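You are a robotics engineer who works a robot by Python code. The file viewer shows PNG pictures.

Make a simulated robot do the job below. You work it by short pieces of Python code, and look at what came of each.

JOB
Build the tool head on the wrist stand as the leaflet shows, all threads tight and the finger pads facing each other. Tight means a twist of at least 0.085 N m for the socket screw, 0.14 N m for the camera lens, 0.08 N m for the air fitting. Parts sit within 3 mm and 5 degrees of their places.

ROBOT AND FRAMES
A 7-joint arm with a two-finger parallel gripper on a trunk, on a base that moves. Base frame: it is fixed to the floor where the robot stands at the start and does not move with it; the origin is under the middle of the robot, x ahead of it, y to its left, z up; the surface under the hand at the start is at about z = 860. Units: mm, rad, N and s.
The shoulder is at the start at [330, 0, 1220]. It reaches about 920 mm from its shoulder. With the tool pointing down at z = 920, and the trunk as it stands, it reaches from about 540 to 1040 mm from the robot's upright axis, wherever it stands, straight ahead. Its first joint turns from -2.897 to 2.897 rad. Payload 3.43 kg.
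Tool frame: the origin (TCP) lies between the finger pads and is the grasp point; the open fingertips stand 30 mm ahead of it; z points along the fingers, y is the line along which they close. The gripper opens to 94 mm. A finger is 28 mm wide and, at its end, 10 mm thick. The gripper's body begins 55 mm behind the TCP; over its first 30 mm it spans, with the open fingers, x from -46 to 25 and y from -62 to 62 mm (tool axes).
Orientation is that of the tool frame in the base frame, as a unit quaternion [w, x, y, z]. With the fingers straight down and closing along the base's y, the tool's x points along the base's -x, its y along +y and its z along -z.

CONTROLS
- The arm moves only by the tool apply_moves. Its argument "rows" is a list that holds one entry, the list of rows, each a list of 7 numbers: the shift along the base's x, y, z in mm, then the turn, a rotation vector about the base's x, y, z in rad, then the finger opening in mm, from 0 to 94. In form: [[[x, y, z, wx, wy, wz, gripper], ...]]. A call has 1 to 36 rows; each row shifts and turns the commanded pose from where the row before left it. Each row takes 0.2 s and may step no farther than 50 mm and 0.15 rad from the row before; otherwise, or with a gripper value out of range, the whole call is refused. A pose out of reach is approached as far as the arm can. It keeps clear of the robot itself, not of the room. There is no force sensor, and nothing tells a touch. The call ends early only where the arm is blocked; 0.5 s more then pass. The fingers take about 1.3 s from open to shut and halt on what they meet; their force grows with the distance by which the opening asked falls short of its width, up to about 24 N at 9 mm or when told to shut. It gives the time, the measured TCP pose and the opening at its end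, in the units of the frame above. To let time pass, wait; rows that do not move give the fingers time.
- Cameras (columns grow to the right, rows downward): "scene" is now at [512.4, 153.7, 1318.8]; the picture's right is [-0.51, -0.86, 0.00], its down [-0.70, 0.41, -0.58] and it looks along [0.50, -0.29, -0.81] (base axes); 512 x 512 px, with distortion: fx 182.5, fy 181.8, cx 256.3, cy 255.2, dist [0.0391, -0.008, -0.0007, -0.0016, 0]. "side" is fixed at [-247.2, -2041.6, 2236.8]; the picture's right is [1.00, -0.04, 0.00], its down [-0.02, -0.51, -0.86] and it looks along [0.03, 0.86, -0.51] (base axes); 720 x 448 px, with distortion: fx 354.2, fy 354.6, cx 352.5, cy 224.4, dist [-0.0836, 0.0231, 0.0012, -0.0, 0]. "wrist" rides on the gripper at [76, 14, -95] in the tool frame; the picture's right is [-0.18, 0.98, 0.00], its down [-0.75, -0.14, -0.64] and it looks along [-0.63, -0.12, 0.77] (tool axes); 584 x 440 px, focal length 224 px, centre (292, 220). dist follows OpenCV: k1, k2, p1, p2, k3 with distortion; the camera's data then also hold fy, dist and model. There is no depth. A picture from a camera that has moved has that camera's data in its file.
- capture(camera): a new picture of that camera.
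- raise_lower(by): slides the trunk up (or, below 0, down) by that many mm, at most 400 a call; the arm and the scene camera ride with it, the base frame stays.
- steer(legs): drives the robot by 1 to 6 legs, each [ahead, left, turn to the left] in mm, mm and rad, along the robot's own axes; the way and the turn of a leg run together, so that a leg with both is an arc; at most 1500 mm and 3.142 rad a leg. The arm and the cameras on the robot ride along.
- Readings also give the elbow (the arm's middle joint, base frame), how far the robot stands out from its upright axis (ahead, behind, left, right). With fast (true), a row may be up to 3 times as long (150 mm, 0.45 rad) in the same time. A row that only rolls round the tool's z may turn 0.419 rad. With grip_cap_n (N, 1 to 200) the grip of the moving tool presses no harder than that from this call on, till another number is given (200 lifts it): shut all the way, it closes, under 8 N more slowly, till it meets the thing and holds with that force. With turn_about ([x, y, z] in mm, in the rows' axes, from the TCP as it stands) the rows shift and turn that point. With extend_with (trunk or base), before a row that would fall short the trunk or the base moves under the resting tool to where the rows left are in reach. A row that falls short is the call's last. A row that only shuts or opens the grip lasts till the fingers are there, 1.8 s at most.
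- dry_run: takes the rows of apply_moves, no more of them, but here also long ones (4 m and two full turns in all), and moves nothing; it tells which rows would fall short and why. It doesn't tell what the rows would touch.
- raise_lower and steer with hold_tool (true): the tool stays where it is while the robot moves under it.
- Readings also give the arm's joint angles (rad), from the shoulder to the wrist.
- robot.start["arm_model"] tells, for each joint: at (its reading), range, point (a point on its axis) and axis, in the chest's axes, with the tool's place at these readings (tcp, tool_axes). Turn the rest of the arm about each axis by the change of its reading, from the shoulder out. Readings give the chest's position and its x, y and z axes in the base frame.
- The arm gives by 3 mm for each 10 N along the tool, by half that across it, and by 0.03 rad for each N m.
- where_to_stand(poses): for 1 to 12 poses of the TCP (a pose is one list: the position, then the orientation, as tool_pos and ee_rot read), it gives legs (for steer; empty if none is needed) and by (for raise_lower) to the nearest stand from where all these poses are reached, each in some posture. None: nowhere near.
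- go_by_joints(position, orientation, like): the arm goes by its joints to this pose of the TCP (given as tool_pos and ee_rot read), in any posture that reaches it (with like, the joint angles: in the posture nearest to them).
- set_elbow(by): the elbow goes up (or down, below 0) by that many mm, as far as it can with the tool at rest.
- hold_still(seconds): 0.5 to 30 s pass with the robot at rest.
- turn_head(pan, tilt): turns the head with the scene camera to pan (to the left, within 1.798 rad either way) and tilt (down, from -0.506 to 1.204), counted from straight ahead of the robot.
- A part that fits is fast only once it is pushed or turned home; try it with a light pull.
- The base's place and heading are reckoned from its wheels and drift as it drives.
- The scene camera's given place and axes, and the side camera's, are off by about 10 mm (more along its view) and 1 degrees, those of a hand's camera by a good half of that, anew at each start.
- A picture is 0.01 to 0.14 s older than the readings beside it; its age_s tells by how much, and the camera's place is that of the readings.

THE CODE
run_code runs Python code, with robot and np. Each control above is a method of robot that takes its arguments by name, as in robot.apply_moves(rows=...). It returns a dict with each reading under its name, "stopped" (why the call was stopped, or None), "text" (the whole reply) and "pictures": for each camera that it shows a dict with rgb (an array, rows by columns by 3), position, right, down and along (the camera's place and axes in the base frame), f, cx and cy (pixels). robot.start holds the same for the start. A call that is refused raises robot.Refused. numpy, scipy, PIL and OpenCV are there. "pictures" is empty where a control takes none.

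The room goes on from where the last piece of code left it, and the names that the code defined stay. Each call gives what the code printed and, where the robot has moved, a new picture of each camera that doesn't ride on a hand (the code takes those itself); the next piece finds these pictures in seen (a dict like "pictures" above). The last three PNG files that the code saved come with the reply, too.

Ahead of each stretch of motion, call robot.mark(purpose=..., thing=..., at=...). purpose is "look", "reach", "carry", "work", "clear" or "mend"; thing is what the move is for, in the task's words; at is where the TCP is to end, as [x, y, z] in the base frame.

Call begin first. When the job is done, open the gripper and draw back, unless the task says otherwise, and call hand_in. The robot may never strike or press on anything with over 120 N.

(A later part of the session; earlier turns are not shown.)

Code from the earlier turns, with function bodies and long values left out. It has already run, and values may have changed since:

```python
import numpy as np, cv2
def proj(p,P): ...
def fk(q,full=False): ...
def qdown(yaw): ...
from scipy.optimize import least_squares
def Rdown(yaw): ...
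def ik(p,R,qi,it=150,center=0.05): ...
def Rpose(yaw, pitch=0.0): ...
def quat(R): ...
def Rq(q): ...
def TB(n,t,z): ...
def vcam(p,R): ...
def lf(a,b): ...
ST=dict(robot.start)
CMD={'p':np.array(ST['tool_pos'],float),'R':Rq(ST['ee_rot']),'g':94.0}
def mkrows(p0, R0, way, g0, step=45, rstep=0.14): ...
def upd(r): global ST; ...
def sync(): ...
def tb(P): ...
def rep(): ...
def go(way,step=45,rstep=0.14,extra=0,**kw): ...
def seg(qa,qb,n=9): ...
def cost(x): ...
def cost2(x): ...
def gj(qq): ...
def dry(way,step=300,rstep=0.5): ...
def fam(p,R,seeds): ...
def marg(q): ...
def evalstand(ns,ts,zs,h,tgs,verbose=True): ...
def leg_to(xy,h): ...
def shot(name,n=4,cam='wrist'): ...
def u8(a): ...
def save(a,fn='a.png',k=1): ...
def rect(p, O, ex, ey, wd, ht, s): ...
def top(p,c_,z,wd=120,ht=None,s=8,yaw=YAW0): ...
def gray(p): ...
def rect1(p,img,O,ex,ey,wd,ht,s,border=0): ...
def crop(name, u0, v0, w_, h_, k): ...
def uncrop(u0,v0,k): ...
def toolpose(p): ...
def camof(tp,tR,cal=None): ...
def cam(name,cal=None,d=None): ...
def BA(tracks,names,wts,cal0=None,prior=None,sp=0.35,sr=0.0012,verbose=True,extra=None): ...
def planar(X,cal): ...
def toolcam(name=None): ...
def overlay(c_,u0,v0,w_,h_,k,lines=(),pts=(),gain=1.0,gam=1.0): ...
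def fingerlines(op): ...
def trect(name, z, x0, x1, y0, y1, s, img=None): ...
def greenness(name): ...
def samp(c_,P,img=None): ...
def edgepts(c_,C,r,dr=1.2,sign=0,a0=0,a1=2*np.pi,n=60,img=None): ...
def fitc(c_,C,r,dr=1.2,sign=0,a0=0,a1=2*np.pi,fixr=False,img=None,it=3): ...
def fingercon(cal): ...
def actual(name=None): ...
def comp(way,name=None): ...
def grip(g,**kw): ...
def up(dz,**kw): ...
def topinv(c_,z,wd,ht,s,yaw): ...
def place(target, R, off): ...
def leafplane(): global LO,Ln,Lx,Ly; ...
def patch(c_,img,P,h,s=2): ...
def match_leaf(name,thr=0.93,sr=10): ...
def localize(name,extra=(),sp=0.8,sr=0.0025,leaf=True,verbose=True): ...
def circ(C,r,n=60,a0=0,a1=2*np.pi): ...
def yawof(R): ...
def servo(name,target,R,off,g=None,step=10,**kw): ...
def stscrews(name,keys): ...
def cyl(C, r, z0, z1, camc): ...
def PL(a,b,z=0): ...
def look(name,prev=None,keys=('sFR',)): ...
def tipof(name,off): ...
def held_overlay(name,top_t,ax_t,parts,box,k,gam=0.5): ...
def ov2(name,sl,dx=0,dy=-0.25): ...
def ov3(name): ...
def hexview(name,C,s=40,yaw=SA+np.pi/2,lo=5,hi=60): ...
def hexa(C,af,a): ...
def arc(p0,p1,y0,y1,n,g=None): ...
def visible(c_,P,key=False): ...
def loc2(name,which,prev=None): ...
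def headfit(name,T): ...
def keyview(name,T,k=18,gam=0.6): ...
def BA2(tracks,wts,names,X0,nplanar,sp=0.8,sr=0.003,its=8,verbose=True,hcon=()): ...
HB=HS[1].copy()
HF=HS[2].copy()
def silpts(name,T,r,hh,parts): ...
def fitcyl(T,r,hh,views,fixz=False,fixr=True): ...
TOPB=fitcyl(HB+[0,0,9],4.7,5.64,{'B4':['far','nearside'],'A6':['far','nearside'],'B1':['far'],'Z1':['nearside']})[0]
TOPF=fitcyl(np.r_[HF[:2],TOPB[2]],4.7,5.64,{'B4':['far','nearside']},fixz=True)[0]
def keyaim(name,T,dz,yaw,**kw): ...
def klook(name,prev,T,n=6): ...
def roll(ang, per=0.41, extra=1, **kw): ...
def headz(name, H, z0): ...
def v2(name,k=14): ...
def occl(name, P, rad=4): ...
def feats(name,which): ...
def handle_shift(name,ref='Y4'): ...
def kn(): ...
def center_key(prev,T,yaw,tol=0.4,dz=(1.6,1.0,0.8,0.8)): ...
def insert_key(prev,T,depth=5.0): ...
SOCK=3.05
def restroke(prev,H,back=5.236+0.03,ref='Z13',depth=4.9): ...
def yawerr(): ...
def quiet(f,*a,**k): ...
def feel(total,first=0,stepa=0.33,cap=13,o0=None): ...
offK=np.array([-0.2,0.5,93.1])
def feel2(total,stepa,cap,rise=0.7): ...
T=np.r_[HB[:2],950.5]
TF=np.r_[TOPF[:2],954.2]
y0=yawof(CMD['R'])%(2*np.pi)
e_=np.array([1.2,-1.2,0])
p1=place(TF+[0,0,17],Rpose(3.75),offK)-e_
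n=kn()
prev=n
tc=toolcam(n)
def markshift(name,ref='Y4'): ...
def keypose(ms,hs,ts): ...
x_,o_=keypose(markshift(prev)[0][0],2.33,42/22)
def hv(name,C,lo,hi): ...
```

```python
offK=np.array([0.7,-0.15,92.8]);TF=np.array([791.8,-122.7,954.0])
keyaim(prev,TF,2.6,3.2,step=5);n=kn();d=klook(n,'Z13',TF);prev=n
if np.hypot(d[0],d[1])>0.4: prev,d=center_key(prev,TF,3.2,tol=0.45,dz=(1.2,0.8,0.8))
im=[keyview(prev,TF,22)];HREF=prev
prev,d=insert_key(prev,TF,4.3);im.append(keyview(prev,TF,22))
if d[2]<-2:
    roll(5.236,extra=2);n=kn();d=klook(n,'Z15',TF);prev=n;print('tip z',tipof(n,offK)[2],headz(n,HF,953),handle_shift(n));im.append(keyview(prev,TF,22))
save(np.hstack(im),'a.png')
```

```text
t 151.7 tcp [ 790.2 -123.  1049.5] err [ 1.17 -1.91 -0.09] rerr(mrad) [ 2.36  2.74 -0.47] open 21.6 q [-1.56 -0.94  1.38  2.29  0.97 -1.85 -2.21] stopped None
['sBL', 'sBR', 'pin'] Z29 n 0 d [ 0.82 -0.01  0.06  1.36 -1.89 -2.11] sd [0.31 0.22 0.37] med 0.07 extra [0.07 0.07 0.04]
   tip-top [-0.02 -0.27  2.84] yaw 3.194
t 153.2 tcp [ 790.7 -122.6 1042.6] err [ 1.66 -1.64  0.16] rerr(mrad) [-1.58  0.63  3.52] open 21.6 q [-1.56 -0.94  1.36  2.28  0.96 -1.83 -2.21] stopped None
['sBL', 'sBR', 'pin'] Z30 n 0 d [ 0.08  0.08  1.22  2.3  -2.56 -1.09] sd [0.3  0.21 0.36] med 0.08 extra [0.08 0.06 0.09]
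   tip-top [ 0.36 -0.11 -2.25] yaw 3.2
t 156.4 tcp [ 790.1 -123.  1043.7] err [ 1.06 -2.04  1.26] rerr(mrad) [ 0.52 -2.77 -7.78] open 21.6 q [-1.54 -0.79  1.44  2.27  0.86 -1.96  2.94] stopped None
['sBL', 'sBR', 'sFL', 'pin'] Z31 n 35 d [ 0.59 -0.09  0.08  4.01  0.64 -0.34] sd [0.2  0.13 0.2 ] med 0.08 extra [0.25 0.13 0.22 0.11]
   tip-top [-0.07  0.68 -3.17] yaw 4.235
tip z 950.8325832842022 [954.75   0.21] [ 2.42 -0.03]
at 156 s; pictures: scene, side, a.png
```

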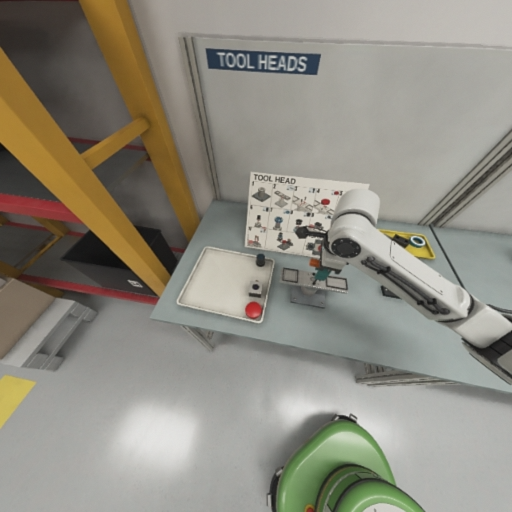

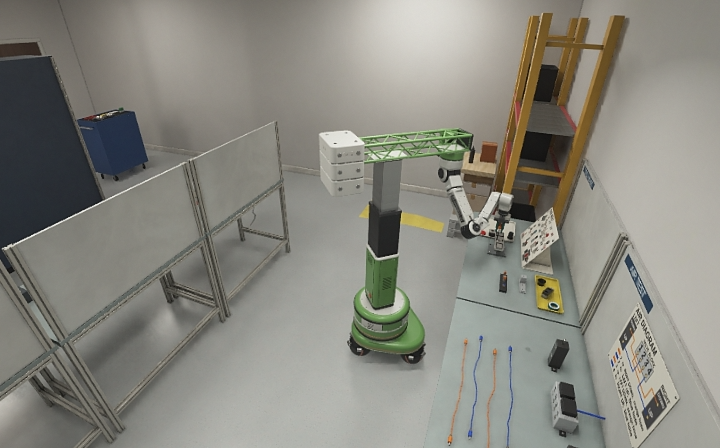

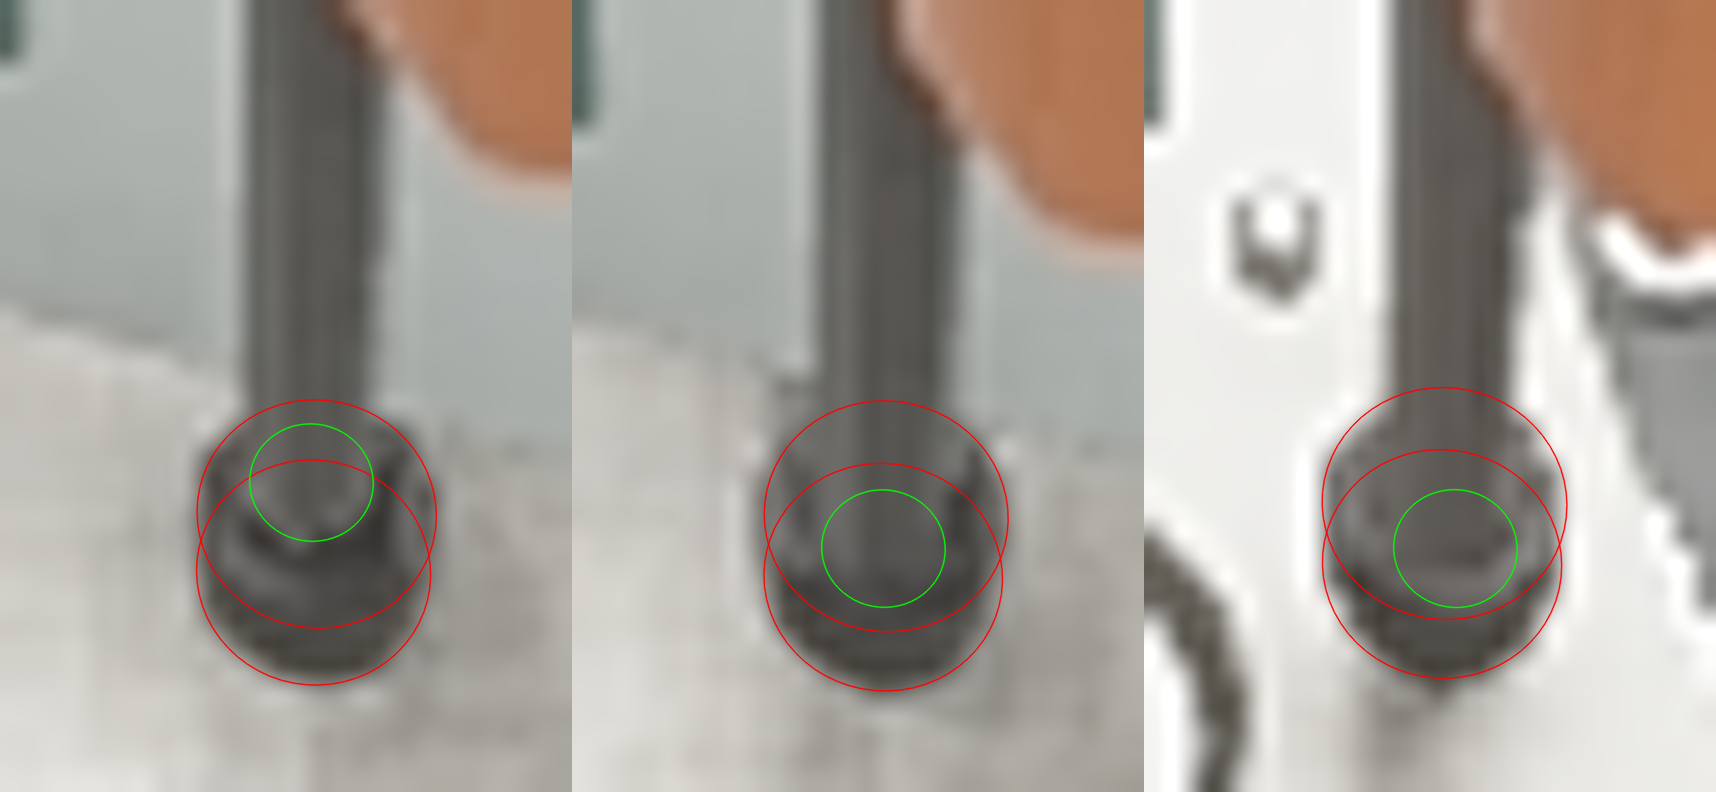

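```python
def restroke(prev,H,back=5.236+0.02,ref=None,depth=4.9):
    top_z=tipof(prev,offK)[2]+SOCK;T=np.r_[H[:2],top_z];p0=CMD['p'].copy()
    roll(-0.08,extra=0)
    up(8.5,step=4.3);roll(-back+0.08,extra=0);go([(p0+[0,0,5.0],None,None)],step=2,extra=2)
    n=kn();d=klook(n,ref or HREF,T);yw=yawof(cam(n)['tR']);print(handle_shift(n))
    if np.hypot(d[0],d[1])>0.55: n,d=center_key(n,T,yw,tol=0.5,dz=(0.8,0.6,0.6))
    n,d=insert_key(n,T,depth);return n,d,T
def stroke(H,depth=5.0):
    global prev
    prev,d,T=restroke(prev,H,depth=depth);print('in at',tipof(prev,offK)[2],headz(prev,H,T[2]))
    if d[2]>-1.8: return False
    roll(5.236,extra=2);n=kn();d=klook(n,'Z31',T);prev=n;print('tip z',tipof(n,offK)[2],headz(n,H,T[2]-0.8),handle_shift(n));return True
print(stroke(HF,5.2));save(np.hstack([keyview('Z31',TF,22),keyview(prev,TF,22)]),'a.png')
```

```text
t 157.0 tcp [ 790.1 -122.9 1043.7] err [ 1.06 -1.94  1.26] rerr(mrad) [ 0.65 -2.69 -2.32] open 21.6 q [-1.54 -0.81  1.43  2.28  0.87 -1.95  2.86] stopped None
t 157.7 tcp [ 790.2 -122.9 1050.6] err [ 1.16 -1.94 -0.34] rerr(mrad) [-1.01 -3.81  2.12] open 21.6 q [-1.55 -0.82  1.44  2.29  0.89 -1.96  2.88] stopped None
t 160.7 tcp [ 790.1 -122.6 1050.2] err [ 1.06 -1.64 -0.74] rerr(mrad) [-3.58  0.56 -4.42] open 21.6 q [-1.57 -1.04  1.33  2.3   1.02 -1.76 -2.17] stopped None
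t 161.6 tcp [ 790.1 -123.1 1046.9] err [ 1.06 -2.14 -0.54] rerr(mrad) [-5.58  0.49 -6.42] open 21.6 q [-1.57 -1.02  1.33  2.29  1.01 -1.77 -2.17] stopped None
['sBL', 'sBR', 'pin'] Z32 n 0 d [ 0.46 -0.61  0.09  0.97  0.72  0.91] sd [0.31 0.22 0.36] med 0.07 extra [0.07 0.06 0.08]
   tip-top [ 0.8  -0.95  0.53] yaw 3.212
[ 2.3  -0.41]
t 162.3 tcp [ 790.2 -122.4 1047.8] err [ 1.97 -2.28  0.08] rerr(mrad) [-4.85  0.68 -6.42] open 21.6 q [-1.57 -1.02  1.33  2.3   1.01 -1.77 -2.17] stopped None
['sBL', 'sBR', 'pin'] Z33 n 0 d [ 0.31 -0.64  0.4   3.39 -0.81 -1.43] sd [0.3  0.22 0.36] med 0.12 extra [0.08 0.12 0.13]
   tip-top [-0.51 -0.34  1.12] yaw 3.21
t 163.0 tcp [ 788.7 -123.5 1046.7] err [-0.07 -3.64 -0.5 ] rerr(mrad) [-5.78  0.34 -7.78] open 21.6 q [-1.57 -1.02  1.33  2.3   1.01 -1.77 -2.17] stopped None
['sBL', 'sBR', 'pin'] Z34 n 0 d [ 1.31  0.22  0.1   0.91 -2.04 -0.93] sd [0.3  0.21 0.36] med 0.03 extra [0.04 0.03 0.02]
   tip-top [-0.27  0.53  0.61] yaw 3.211
t 163.7 tcp [ 789.1 -122.7 1046.4] err [-0.01 -2.24 -0.79] rerr(mrad) [-6.44 -0.33 -8.62] open 21.6 q [-1.57 -1.02  1.33  2.3   1.   -1.77 -2.17] stopped None
['sBL', 'sBR', 'pin'] Z35 n 0 d [ 0.62 -0.5  -0.17  1.19 -0.93  0.27] sd [0.3  0.22 0.36] med 0.04 extra [0.02 0.04 0.05]
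   tip-top [-0.16 -0.48  0.35] yaw 3.212
t 165.0 tcp [ 789.6 -122.  1042.7] err [ 0.41 -1.78  1.06] rerr(mrad) [-4.37 -2.27 -0.63] open 21.6 q [-1.57 -1.02  1.32  2.29  1.   -1.76 -2.18] stopped None
['sBL', 'sBR', 'pin'] Z36 n 0 d [ 1.15 -0.44  0.33  2.47  0.4  -1.8 ] sd [0.3  0.21 0.36] med 0.13 extra [0.12 0.16 0.13]
   tip-top [ 0.8  -0.18 -3.38] yaw 3.219
in at 950.5037753726397 [953.02   0.45]
t 168.2 tcp [ 790.2 -121.5 1041.1] err [ 1.01 -1.28 -0.54] rerr(mrad) [-1.88 -8.09 -4.97] open 21.6 q [-1.54 -0.82  1.42  2.28  0.88 -1.93  2.93] stopped None
['sBL', 'sBR', 'sFL', 'pin'] Z37 n 35 d [ 1.17  0.02  1.23  3.03 -1.66  0.54] sd [0.2  0.13 0.2 ] med 0.07 extra [0.21 0.11 0.16 0.09]
   tip-top [ 0.55  1.4  -3.96] yaw 4.263
tip z 949.9258018836018 [953.87   0.13] [ 2.43 -0.2 ]
True
at 168 s; pictures: scene, side, a.png
```

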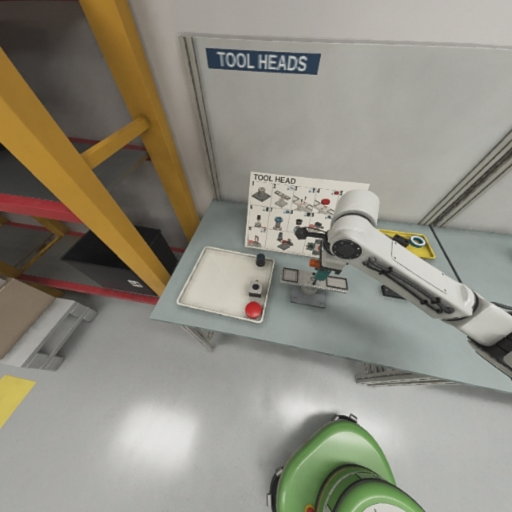

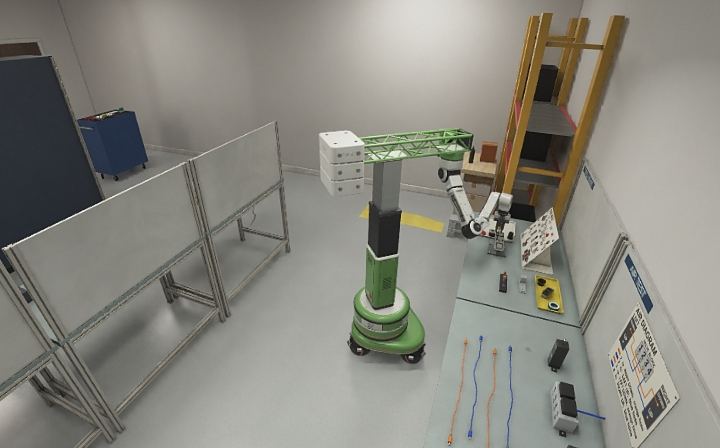

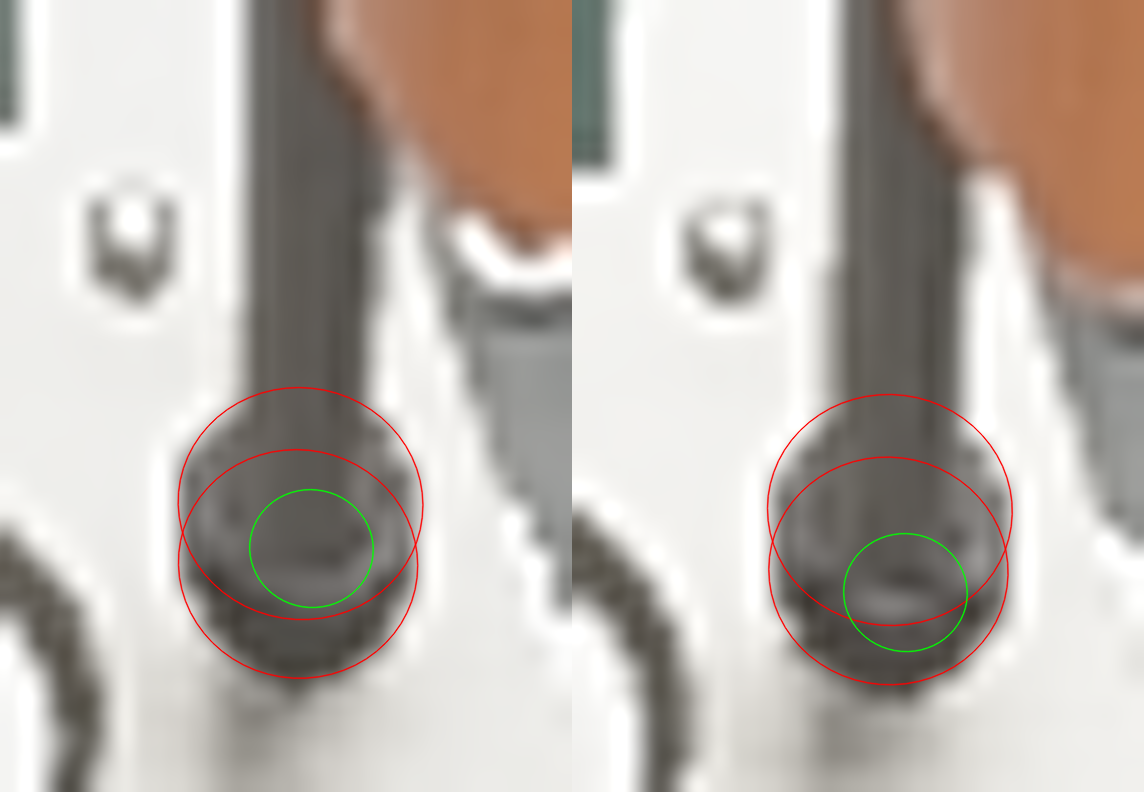

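```python
def restroke(prev,H,back=5.236+0.02,ref=None,depth=4.9):
    top_z=tipof(prev,offK)[2]+SOCK;T=np.r_[H[:2],top_z];p0=CMD['p'].copy()
    roll(-0.08,extra=0)
    up(8.5,step=4.3);roll(-back+0.08,extra=0);go([(p0+[0,0,5.6],None,None)],step=3,extra=2)
    n=kn();d=klook(n,ref or HREF,T);print(handle_shift(n))
    for k in range(3):
        if np.hypot(d[0],d[1])<0.7: break
        go([(CMD['p']+[-0.6*d[0],-0.6*d[1],-max(0,d[2]-0.8)],None,None)],extra=2);m=kn();d=klook(m,n,T);n=m
    n,d=insert_key(n,T,depth);return n,d,T
ok=stroke(HF,4.8)
if ok and tipof(prev,offK)[2]>948.6: ok=stroke(HF,4.8)
print(ok);save(np.hstack([keyview(prev,np.r_[HF[:2],tipof(prev,offK)[2]+SOCK],22)]),'a.png')
```

```text
t 168.8 tcp [ 790.4 -121.6 1041.1] err [ 1.21 -1.38 -0.54] rerr(mrad) [-2.7  -6.33 -7.33] open 21.6 q [-1.54 -0.83  1.41  2.28  0.89 -1.92  2.87] stopped None
t 169.5 tcp [ 791.  -121.  1049.7] err [ 1.81 -0.78 -0.44] rerr(mrad) [ 0.5   3.14 -5.65] open 21.6 q [-1.55 -0.84  1.44  2.29  0.92 -1.94  2.87] stopped None
t 172.7 tcp [ 790.7 -121.5 1049.5] err [ 1.51 -1.28 -0.64] rerr(mrad) [-4.35 -2.26 -2.64] open 21.6 q [-1.57 -1.05  1.32  2.3   1.02 -1.74 -2.18] stopped None
t 173.4 tcp [ 789.4 -123.  1046.6] err [ 0.21 -2.78 -0.64] rerr(mrad) [-2.45 -0.16 -4.64] open 21.6 q [-1.57 -1.05  1.32  2.3   1.02 -1.74 -2.18] stopped None
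['sBL', 'sBR', 'pin'] Z38 n 0 d [ 0.45  0.28  0.25  2.33 -0.07 -1.02] sd [0.3  0.21 0.36] med 0.06 extra [0.06 0.08 0.06]
   tip-top [-0.44  0.56  0.75] yaw 3.233
[ 2.28 -0.54]
t 174.1 tcp [ 789.8 -122.1 1045.4] err [ 0.35 -1.55 -1.84] rerr(mrad) [-2.45 -0.16 -4.64] open 21.6 q [-1.58 -1.05  1.32  2.29  1.02 -1.74 -2.18] stopped None
['sBL', 'sBR', 'pin'] Z39 n 0 d [ 1.06  0.18  0.49  0.82 -1.15 -0.76] sd [0.3  0.21 0.36] med 0.07 extra [0.07 0.07 0.04]
   tip-top [0.55 0.48 0.29] yaw 3.234
t 174.8 tcp [ 789.7 -122.3 1044.9] err [ 0.58 -1.46 -2.34] rerr(mrad) [-2.45 -0.16 -4.64] open 21.6 q [-1.57 -1.05  1.32  2.3   1.02 -1.74 -2.18] stopped None
['sBL', 'sBR', 'pin'] Z40 n 0 d [ 0.62  0.28  0.26  1.11 -0.19 -0.44] sd [0.3  0.21 0.36] med 0.05 extra [0.05 0.06 0.04]
   tip-top [-0.18  0.56  0.65] yaw 3.235
t 176.1 tcp [ 790.1 -122.7 1044.4] err [ 0.88 -1.58  2.62] rerr(mrad) [-2.45 -0.16 -4.64] open 21.6 q [-1.57 -1.05  1.32  2.29  1.02 -1.74 -2.19] stopped None
['sBL', 'sBR', 'pin'] Z41 n 0 d [ 0.6  -0.55  1.03  1.28 -1.2  -2.24] sd [0.3  0.22 0.36] med 0.1 extra [0.1  0.1  0.07]
   tip-top [0.1  0.25 0.36] yaw 3.233
in at 953.3357609264658 [952.45   0.31]
False
at 176 s; pictures: scene, side, a.png
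```

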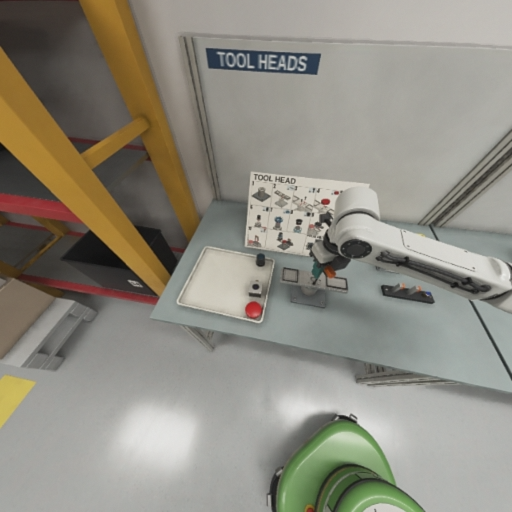

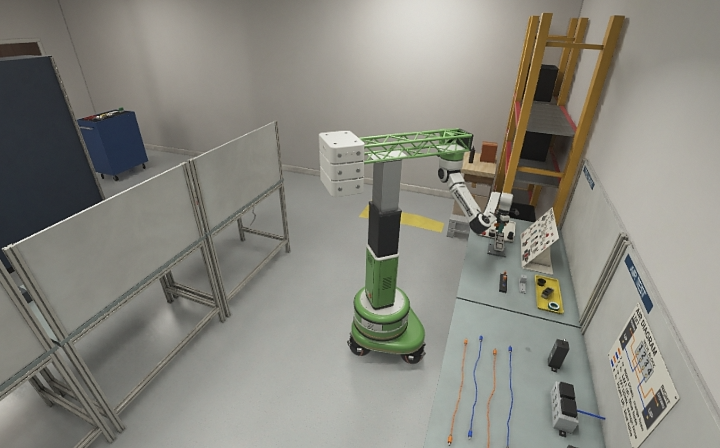

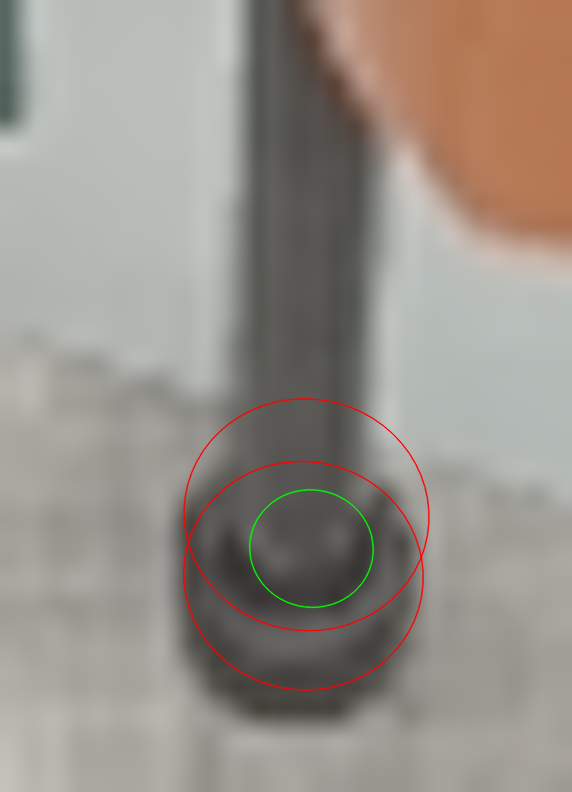

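```python
robot.mark(purpose='mend',thing='hex key',at=(np.array(ST['tool_pos'])+[0,0,2]).tolist())
print(markshift('Z41'),handle_shift('Z41'),markshift('Z38'))
offK=np.array([-0.5,0.15,92.8]);T=np.r_[HF[:2]+[0.1,-0.1],952.9];d=tipof(prev,offK)-T;print(d)
go([(CMD['p']+[0,0,5],None,None),(CMD['p']+[-d[0],-d[1],6.0],None,None)],step=3,extra=2);n=kn();d=klook(n,prev,T);prev=n
save(np.hstack([keyview(m,T,20) for m in ('Z38','Z41',prev)]),'a.png')
```

```text
(array([2.88, 0.  ]), 0.9553155303001404) [ 2.28 -0.56] (array([2.88, 0.12]), 0.9461833834648132)
[-1.17 -0.06  0.43]
t 177.2 tcp [ 791.1 -122.5 1046.5] err [ 0.71 -1.44 -1.28] rerr(mrad) [-2.45 -0.16 -4.64] open 21.6 q [-1.58 -1.05  1.32  2.29  1.02 -1.74 -2.19] stopped None
['sBL', 'sBR', 'pin'] Z42 n 0 d [ 0.64 -0.04 -0.04  3.36  1.24  0.69] sd [0.31 0.22 0.36] med 0.1 extra [0.1  0.1  0.12]
   tip-top [ 0.13 -0.57  1.07] yaw 3.234
at 177 s; pictures: scene, side, a.png
```

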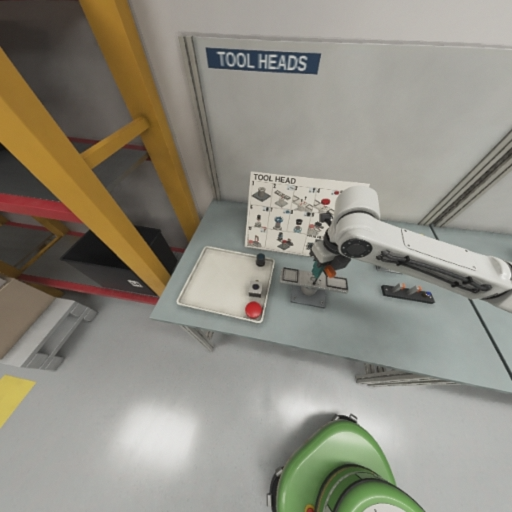

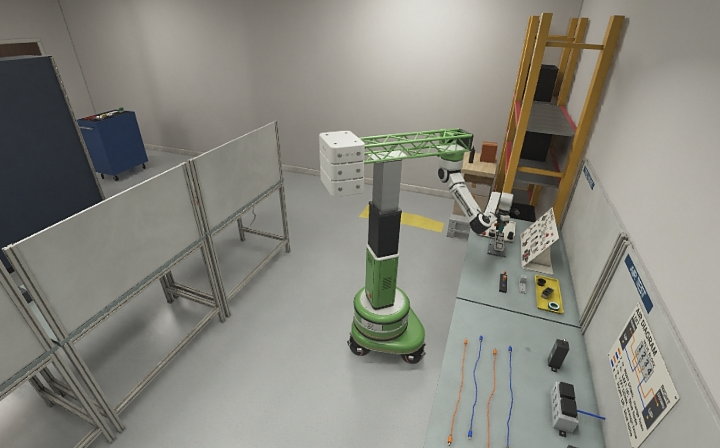

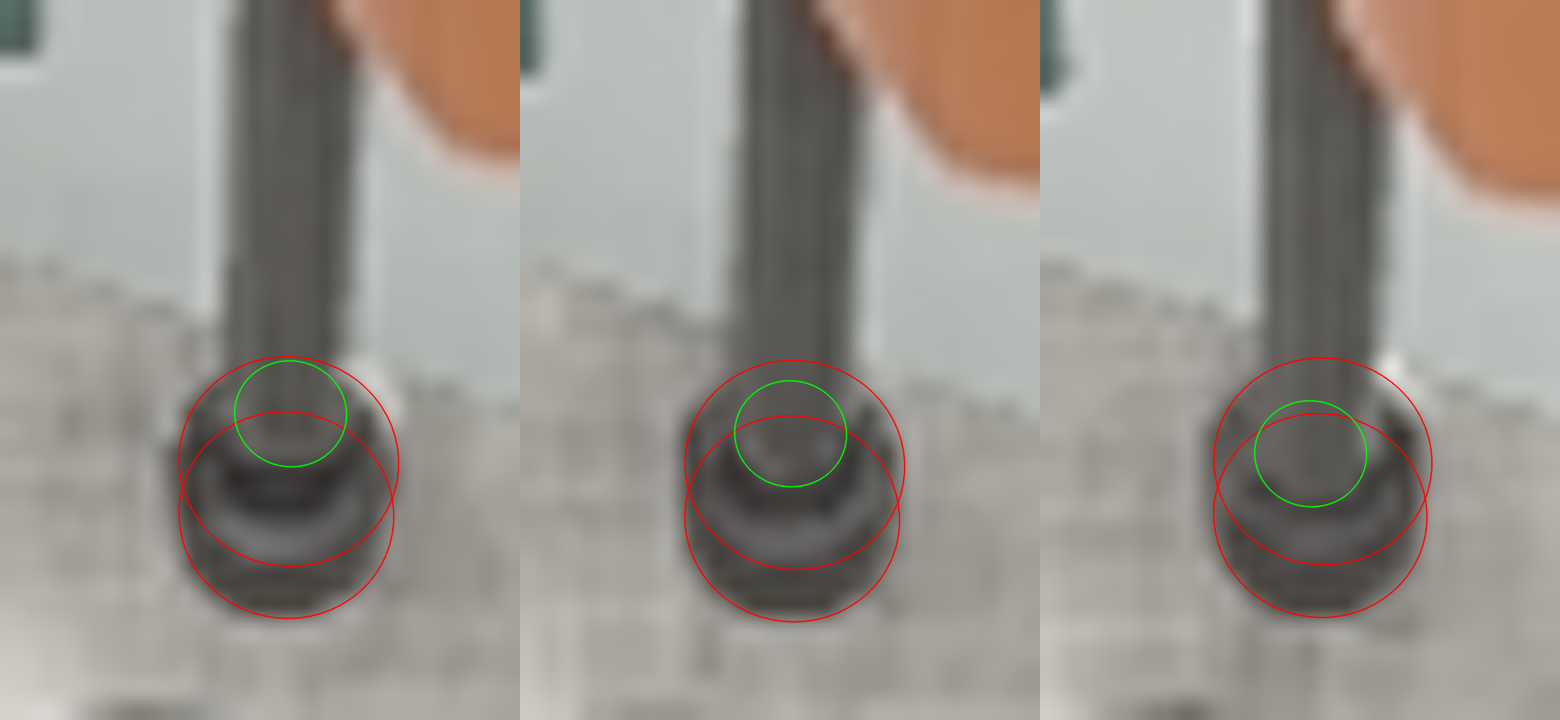

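```python
robot.mark(purpose='work',thing='socket screw',at=(np.array(ST['tool_pos'])-[0,0,5]).tolist())
up(-6.0,step=1.5,extra=2);n=kn();d=klook(n,prev,T);prev=n
if d[2]<-1.8:
    roll(5.236,extra=2);n=kn();d=klook(n,'Z31',T);prev=n;print('tip z',tipof(n,offK)[2],headz(n,HF,952.5),handle_shift(n))
save(keyview(prev,np.r_[HF[:2],min(952.9,tipof(prev,offK)[2]+SOCK)],22),'a.png')
```

```text
t 178.5 tcp [ 790.8 -123.2 1045.5] err [ 0.41 -2.14  3.72] rerr(mrad) [-0.26 -4.06 -4.65] open 21.6 q [-1.57 -1.05  1.31  2.29  1.01 -1.73 -2.19] stopped None
['sBL', 'sBR', 'pin'] Z43 n 0 d [ 1.46 -0.51 -0.03  1.46 -1.33 -0.21] sd [0.3  0.21 0.36] med 0.06 extra [0.06 0.06 0.07]
   tip-top [ 0.76 -0.66 -0.42] yaw 3.232
at 179 s; pictures: scene, side, a.png
```

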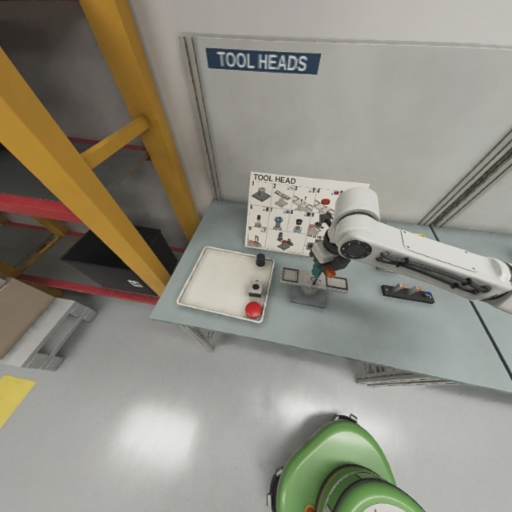

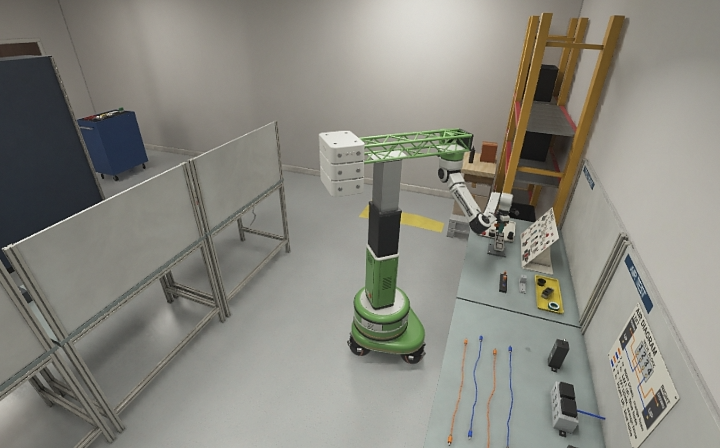

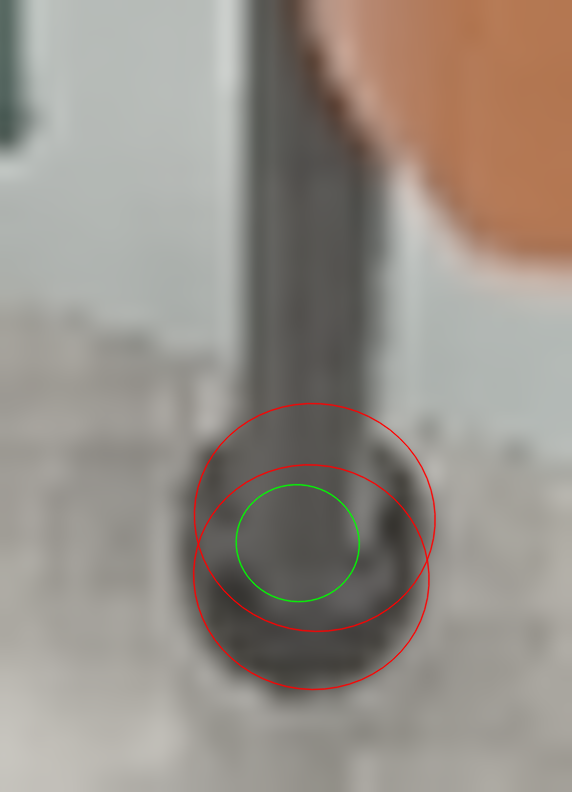

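```python
up(1.5);turned=0
for k in range(4):
    roll(0.36,per=0.09,extra=1);turned+=0.36
    if ST['tool_pos'][2]<1044.2: break
n=kn();d=klook(n,prev,T);prev=n
save(keyview(prev,T,22),'a.png')
```

```text
t 178.9 tcp [ 790.9 -123.2 1045.6] err [ 0.51 -2.14  2.32] rerr(mrad) [-0.26 -4.06 -4.65] open 21.6 q [-1.57 -1.05  1.32  2.29  1.01 -1.73 -2.19] stopped None
t 180.1 tcp [ 790.7 -123.5 1045.5] err [ 0.31 -2.44  2.22] rerr(mrad) [-3.25 -6.47 -3.5 ] open 21.6 q [-1.56 -0.97  1.35  2.29  0.97 -1.81 -1.87] stopped None
t 181.2 tcp [ 790.7 -123.6 1045.5] err [ 0.31 -2.54  2.22] rerr(mrad) [-3.77 -4.7   3.23] open 21.6 q [-1.55 -0.9   1.39  2.28  0.93 -1.87 -1.56] stopped None
t 182.4 tcp [ 791.1 -123.7 1045.4] err [ 0.71 -2.64  2.12] rerr(mrad) [-4.44 -0.27 -2.11] open 21.6 q [-1.56 -0.93  1.38  2.28  0.95 -1.85 -1.18] stopped None
t 183.9 tcp [ 791.2 -123.5 1044. ] err [ 0.81 -2.44  0.72] rerr(mrad) [-2.88 -1.5  -7.71] open 21.6 q [-1.55 -0.91  1.39  2.28  0.94 -1.86 -0.83] stopped None
['sBL', 'sBR', 'sFR', 'sFL', 'pin'] Z44 n 51 d [ 0.53  0.07  0.36 -3.25  3.17  4.93] sd [0.12 0.11 0.16] med 0.06 extra [0.14 0.16 0.08 0.01 0.07]
   tip-top [-0.21 -0.97 -0.92] yaw 1.796
at 184 s; pictures: scene, side, a.png
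```

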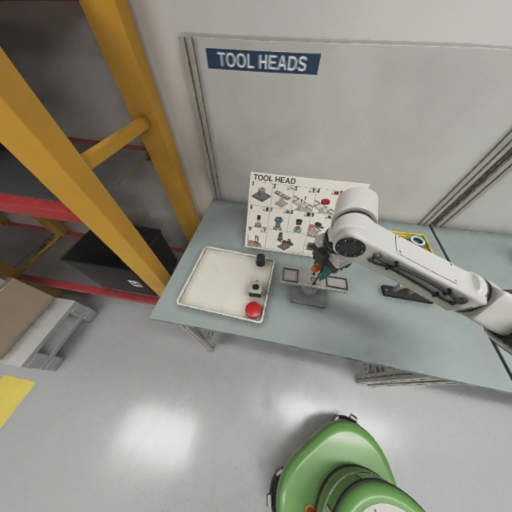

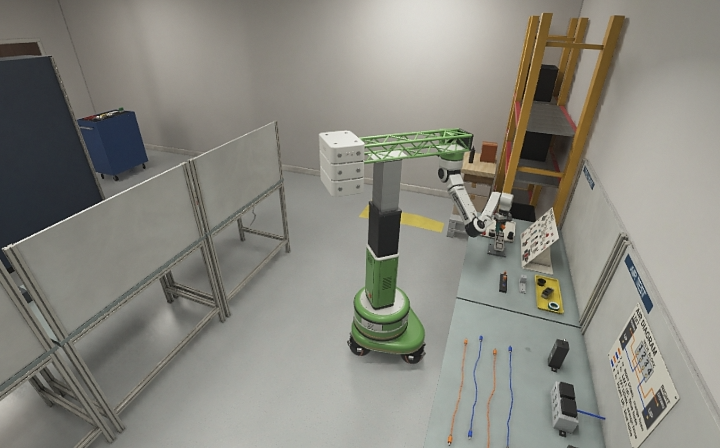

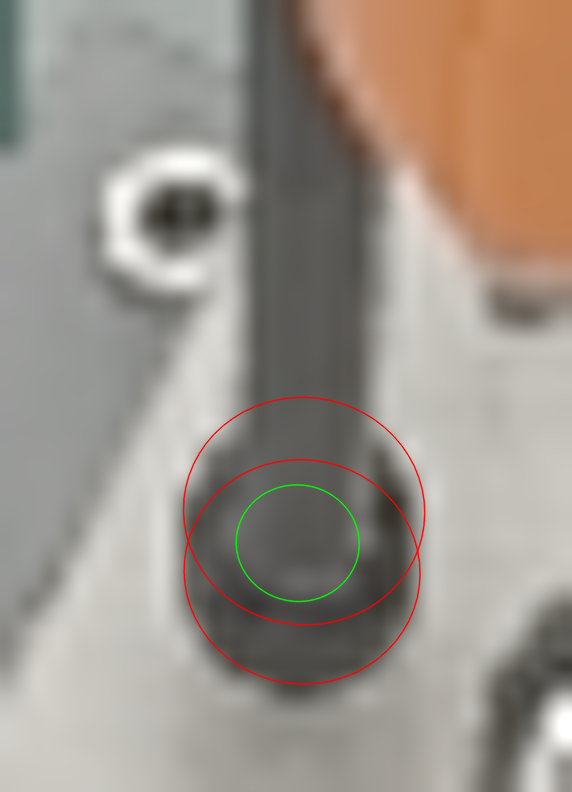

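```python
go([(CMD['p']+[0.1,0.7,-4.0],None,None)],step=1.4,extra=2);n=kn();d=klook(n,prev,T);prev=n
if d[2]<-2:
    roll(3.78,extra=2);n=kn();d=klook(n,'Z31',T);prev=n;print('tip z',tipof(n,offK)[2],headz(n,HF,952.5),handle_shift(n))
save(keyview(prev,np.r_[HF[:2],min(952.9,tipof(prev,offK)[2]+SOCK)],22),'a.png')
```

```text
t 185.0 tcp [ 791.1 -123.3 1043.9] err [ 0.61 -2.94  4.62] rerr(mrad) [-5.69 -1.82 -7.71] open 21.6 q [-1.55 -0.91  1.38  2.28  0.94 -1.86 -0.83] stopped None
['sBL', 'sBR', 'sFR', 'sFL', 'pin'] Z45 n 52 d [ 0.11 -0.21  0.42 -0.06 -0.89 -0.03] sd [0.11 0.11 0.16] med 0.06 extra [0.07 0.07 0.07 0.17 0.06]
   tip-top [-0.23 -0.94 -0.9 ] yaw 1.791
at 185 s; pictures: scene, side, a.png
```

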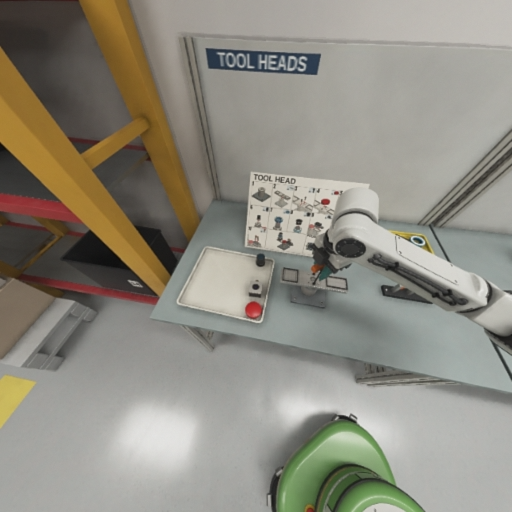

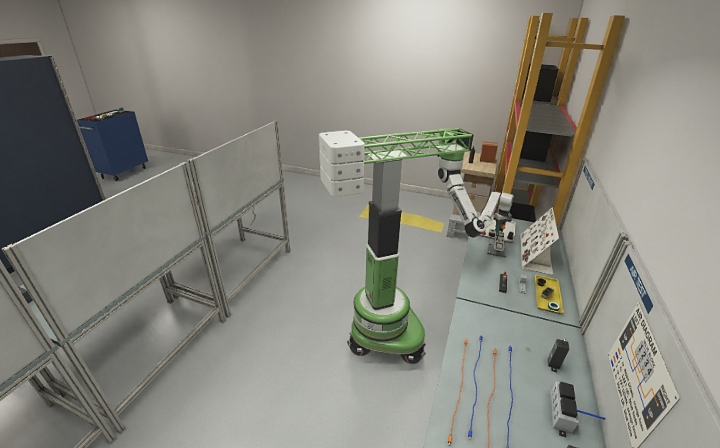

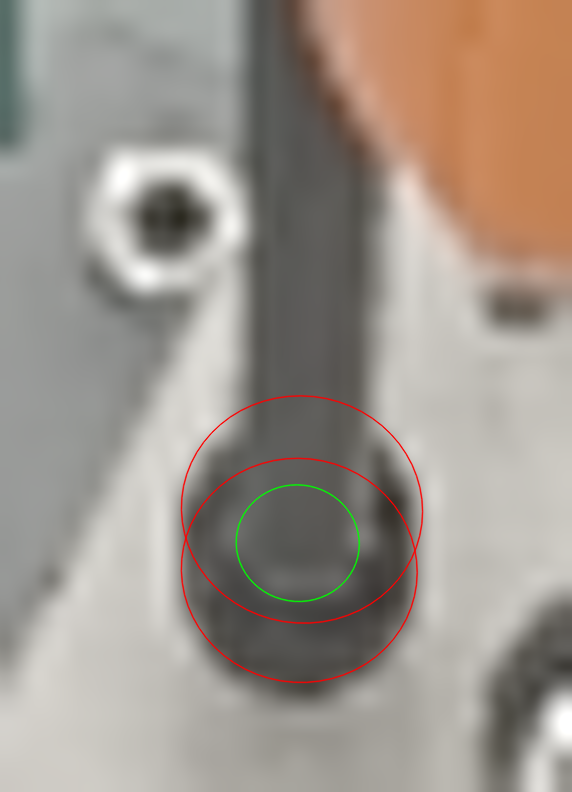

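```python
robot.mark(purpose='mend',thing='hex key',at=(np.array(ST['tool_pos'])+[0,0,5]).tolist())
up(11,step=3.7,extra=2);T=np.r_[HF[:2]+[0.1,-0.1],952.3];n=kn();d=klook(n,prev,T,n=12);prev=n
print(fitcyl(T,4.75,5.64,{prev:['nearside'],'Z38':['nearside'],'Z45':['nearside']}))
save(np.hstack([keyview(prev,T,22),np.pad(hexview(prev,T,s=40,yaw=yawof(cam(prev)['tR']),lo=8,hi=60),((0,232),(0,0),(0,0)))]),'a.png')
```

```text
t 186.1 tcp [ 794.3 -122.  1050.5] err [ 3.81 -1.64  0.22] rerr(mrad) [ 0.85  3.2  -6.45] open 21.6 q [-1.56 -0.91  1.4   2.29  0.96 -1.87 -0.82] stopped None
['sBL', 'sBR', 'sFR', 'sFL', 'pin'] Z46 n 51 d [-1.2   0.11  0.09  0.97 -2.86  1.16] sd [0.12 0.11 0.16] med 0.06 extra [0.06 0.15 0.21 0.1  0.03]
   tip-top [-0.21  1.41  5.06] yaw 1.791
(array([ 791.7 , -122.87,  952.53]), 4.75, np.float64(0.05663640231782141))
at 186 s; pictures: scene, side, a.png
```

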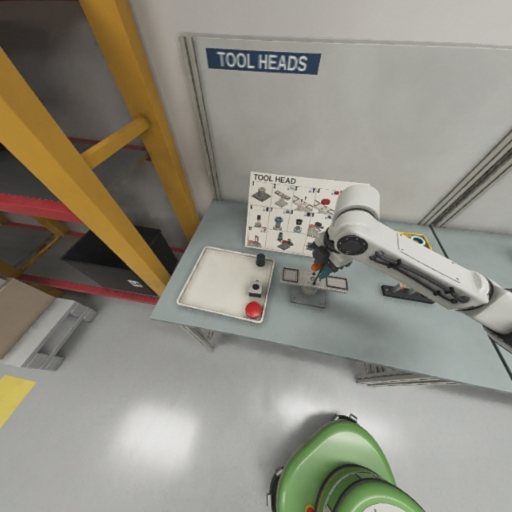

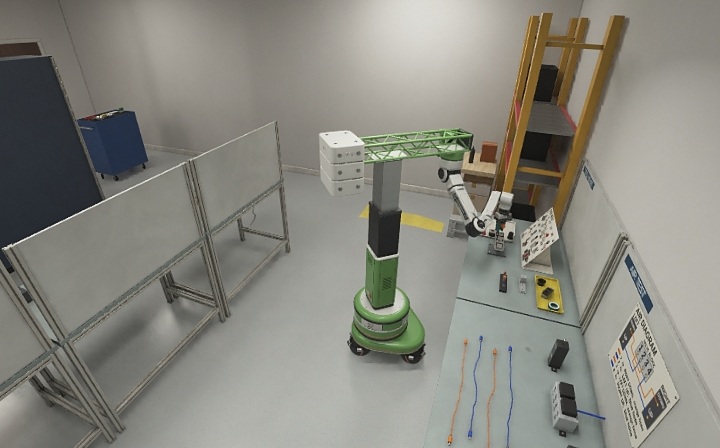

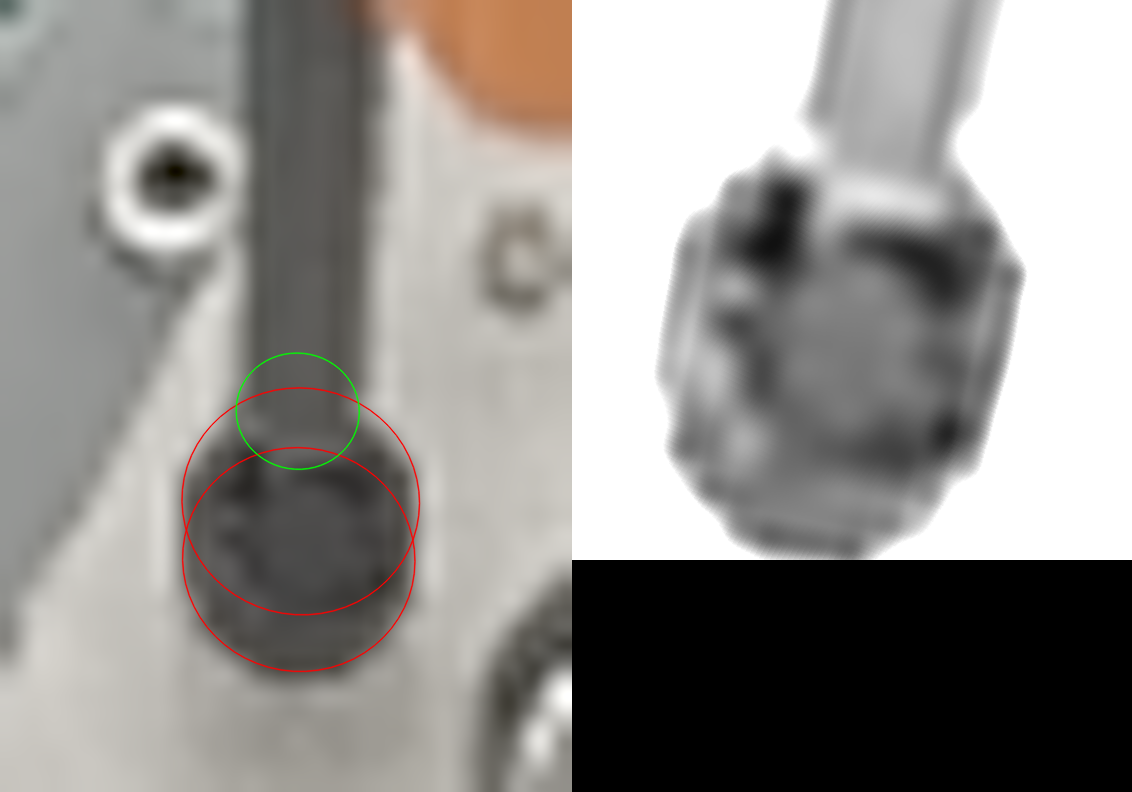

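```python
offK=np.array([-0.5,-0.15,92.8]);T=np.array([791.75,-122.85,952.2]);d=tipof(prev,offK)-T;print(d)
robot.mark(purpose='work',thing='socket screw',at=place(T,CMD['R'],offK).tolist())
for z in (2.0,1.0,0.6):
    go([(CMD['p']+[-0.6*d[0],-0.6*d[1],z-d[2]],None,None)],step=2,extra=2);n=kn();d=klook(n,prev,T);prev=n
    if z<1.5 and np.hypot(d[0],d[1])<0.3: break
im=[keyview(prev,T,22)]
go([(CMD['p']+[-0.4*d[0],-0.4*d[1],-2.5-d[2]],None,None)],step=1,extra=2);n=kn();d=klook(n,prev,T);prev=n
save(np.hstack(im+[keyview(prev,T,22)]),'a.png')
```

```text
[0.14 1.8  5.16]
t 187.0 tcp [ 791.9 -124.  1046.3] err [ 1.5  -2.56 -0.83] rerr(mrad) [ 0.85  3.2  -6.45] open 21.6 q [-1.56 -0.91  1.4   2.28  0.95 -1.87 -0.83] stopped None
['sBL', 'sBR', 'sFR', 'sFL', 'pin'] Z47 n 51 d [-0.91  0.04  0.15  0.05 -1.6  -0.61] sd [0.12 0.11 0.16] med 0.06 extra [0.16 0.14 0.12 0.03 0.08]
   tip-top [-0.    0.18  1.95] yaw 1.791
t 187.9 tcp [ 792.4 -123.2 1045.6] err [ 1.99 -1.65 -0.57] rerr(mrad) [ 0.85  3.2  -6.45] open 21.6 q [-1.55 -0.91  1.39  2.28  0.95 -1.87 -0.83] stopped None
['sBL', 'sBR', 'sFR', 'pin'] Z48 n 51 d [-0.71  0.09  0.38 -0.46 -1.31  1.44] sd [0.12 0.12 0.18] med 0.06 extra [0.03 0.2  0.04 0.1 ]
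   tip-top [-0.53  0.34  1.  ] yaw 1.791
t 188.6 tcp [ 792.5 -123.2 1045.7] err [ 1.78 -1.45 -0.07] rerr(mrad) [ 0.85  3.2  -6.45] open 21.6 q [-1.55 -0.91  1.39  2.28  0.95 -1.87 -0.83] stopped None
['sBL', 'sBR', 'sFR', 'sFL', 'pin'] Z49 n 51 d [-0.32  0.03 -0.01 -0.5  -1.22  1.44] sd [0.12 0.11 0.16] med 0.07 extra [0.11 0.23 0.09 0.08 0.05]
   tip-top [-0.07  0.26  0.72] yaw 1.791
t 189.9 tcp [ 791.4 -123.5 1044.4] err [ 0.65 -1.64  1.85] rerr(mrad) [ 2.1   4.76 -6.45] open 21.6 q [-1.55 -0.91  1.39  2.28  0.95 -1.86 -0.83] stopped None
['sBL', 'sBR', 'sFR', 'sFL', 'pin'] Z50 n 51 d [-0.19 -0.47  0.28 -1.77 -0.07 -0.52] sd [0.11 0.11 0.15] med 0.07 extra [0.06 0.23 0.05 0.08 0.09]
   tip-top [ 0.05 -0.29 -0.31] yaw 1.791
at 190 s; pictures: scene, side, a.png
```

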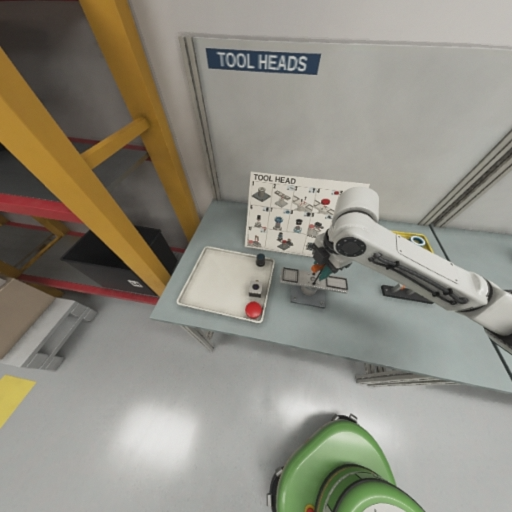

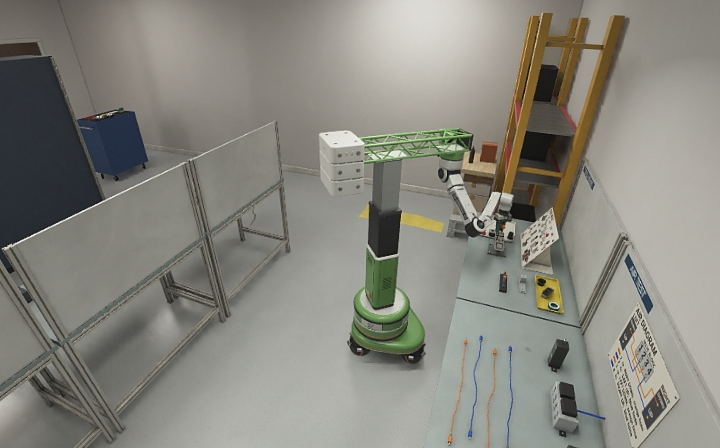

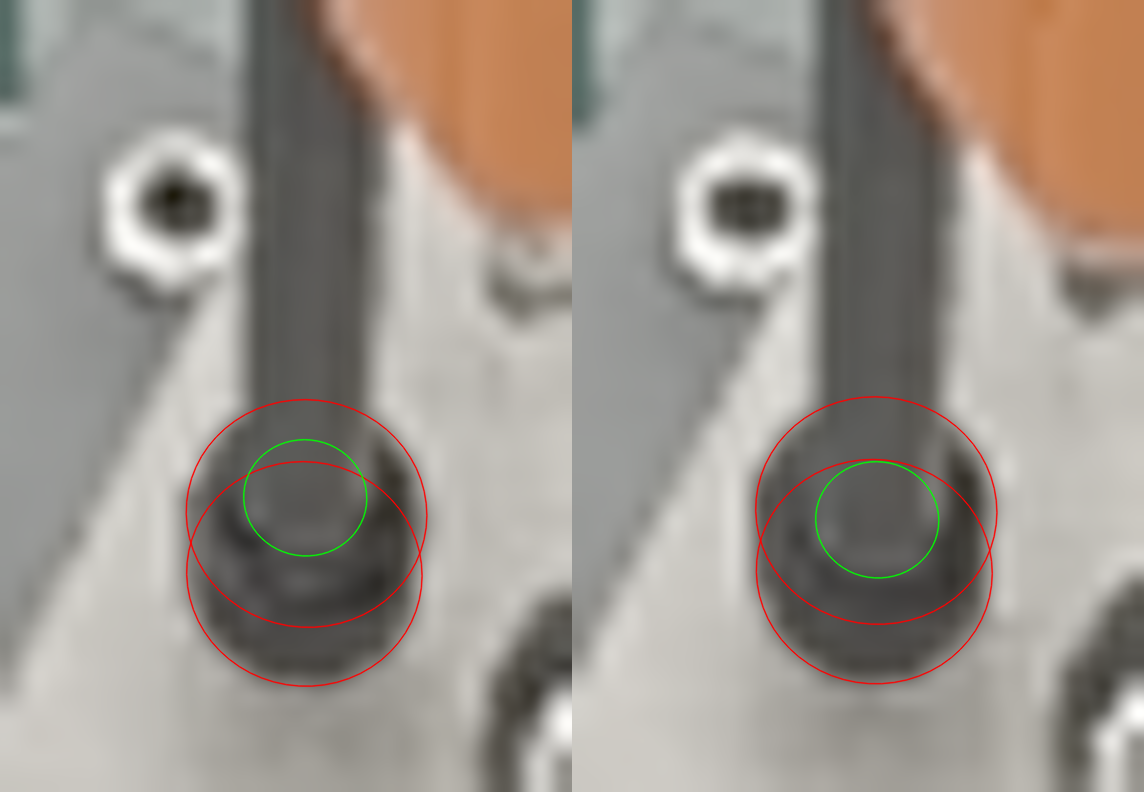

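```python
z0=ST['tool_pos'][2]
roll(0.72,per=0.08,extra=2);n=kn();d=klook(n,prev,T);prev=n
save(keyview(prev,T,22),'a.png')
```

```text
t 192.2 tcp [ 791.1 -123.8 1044.2] err [ 0.35 -1.94  1.65] rerr(mrad) [ 4.48  0.42 -4.97] open 21.6 q [-1.55 -0.9   1.39  2.28  0.95 -1.87 -0.12] stopped None
['sFR', 'sFL', 'pin'] Z51 n 67 d [ 0.17 -0.6  -0.02 -0.42 -1.11  1.07] sd [0.1  0.11 0.16] med 0.08 extra [0.06 0.08 0.05]
   tip-top [ 0.09 -0.5  -0.23] yaw 1.076
at 192 s; pictures: scene, side, a.png
```

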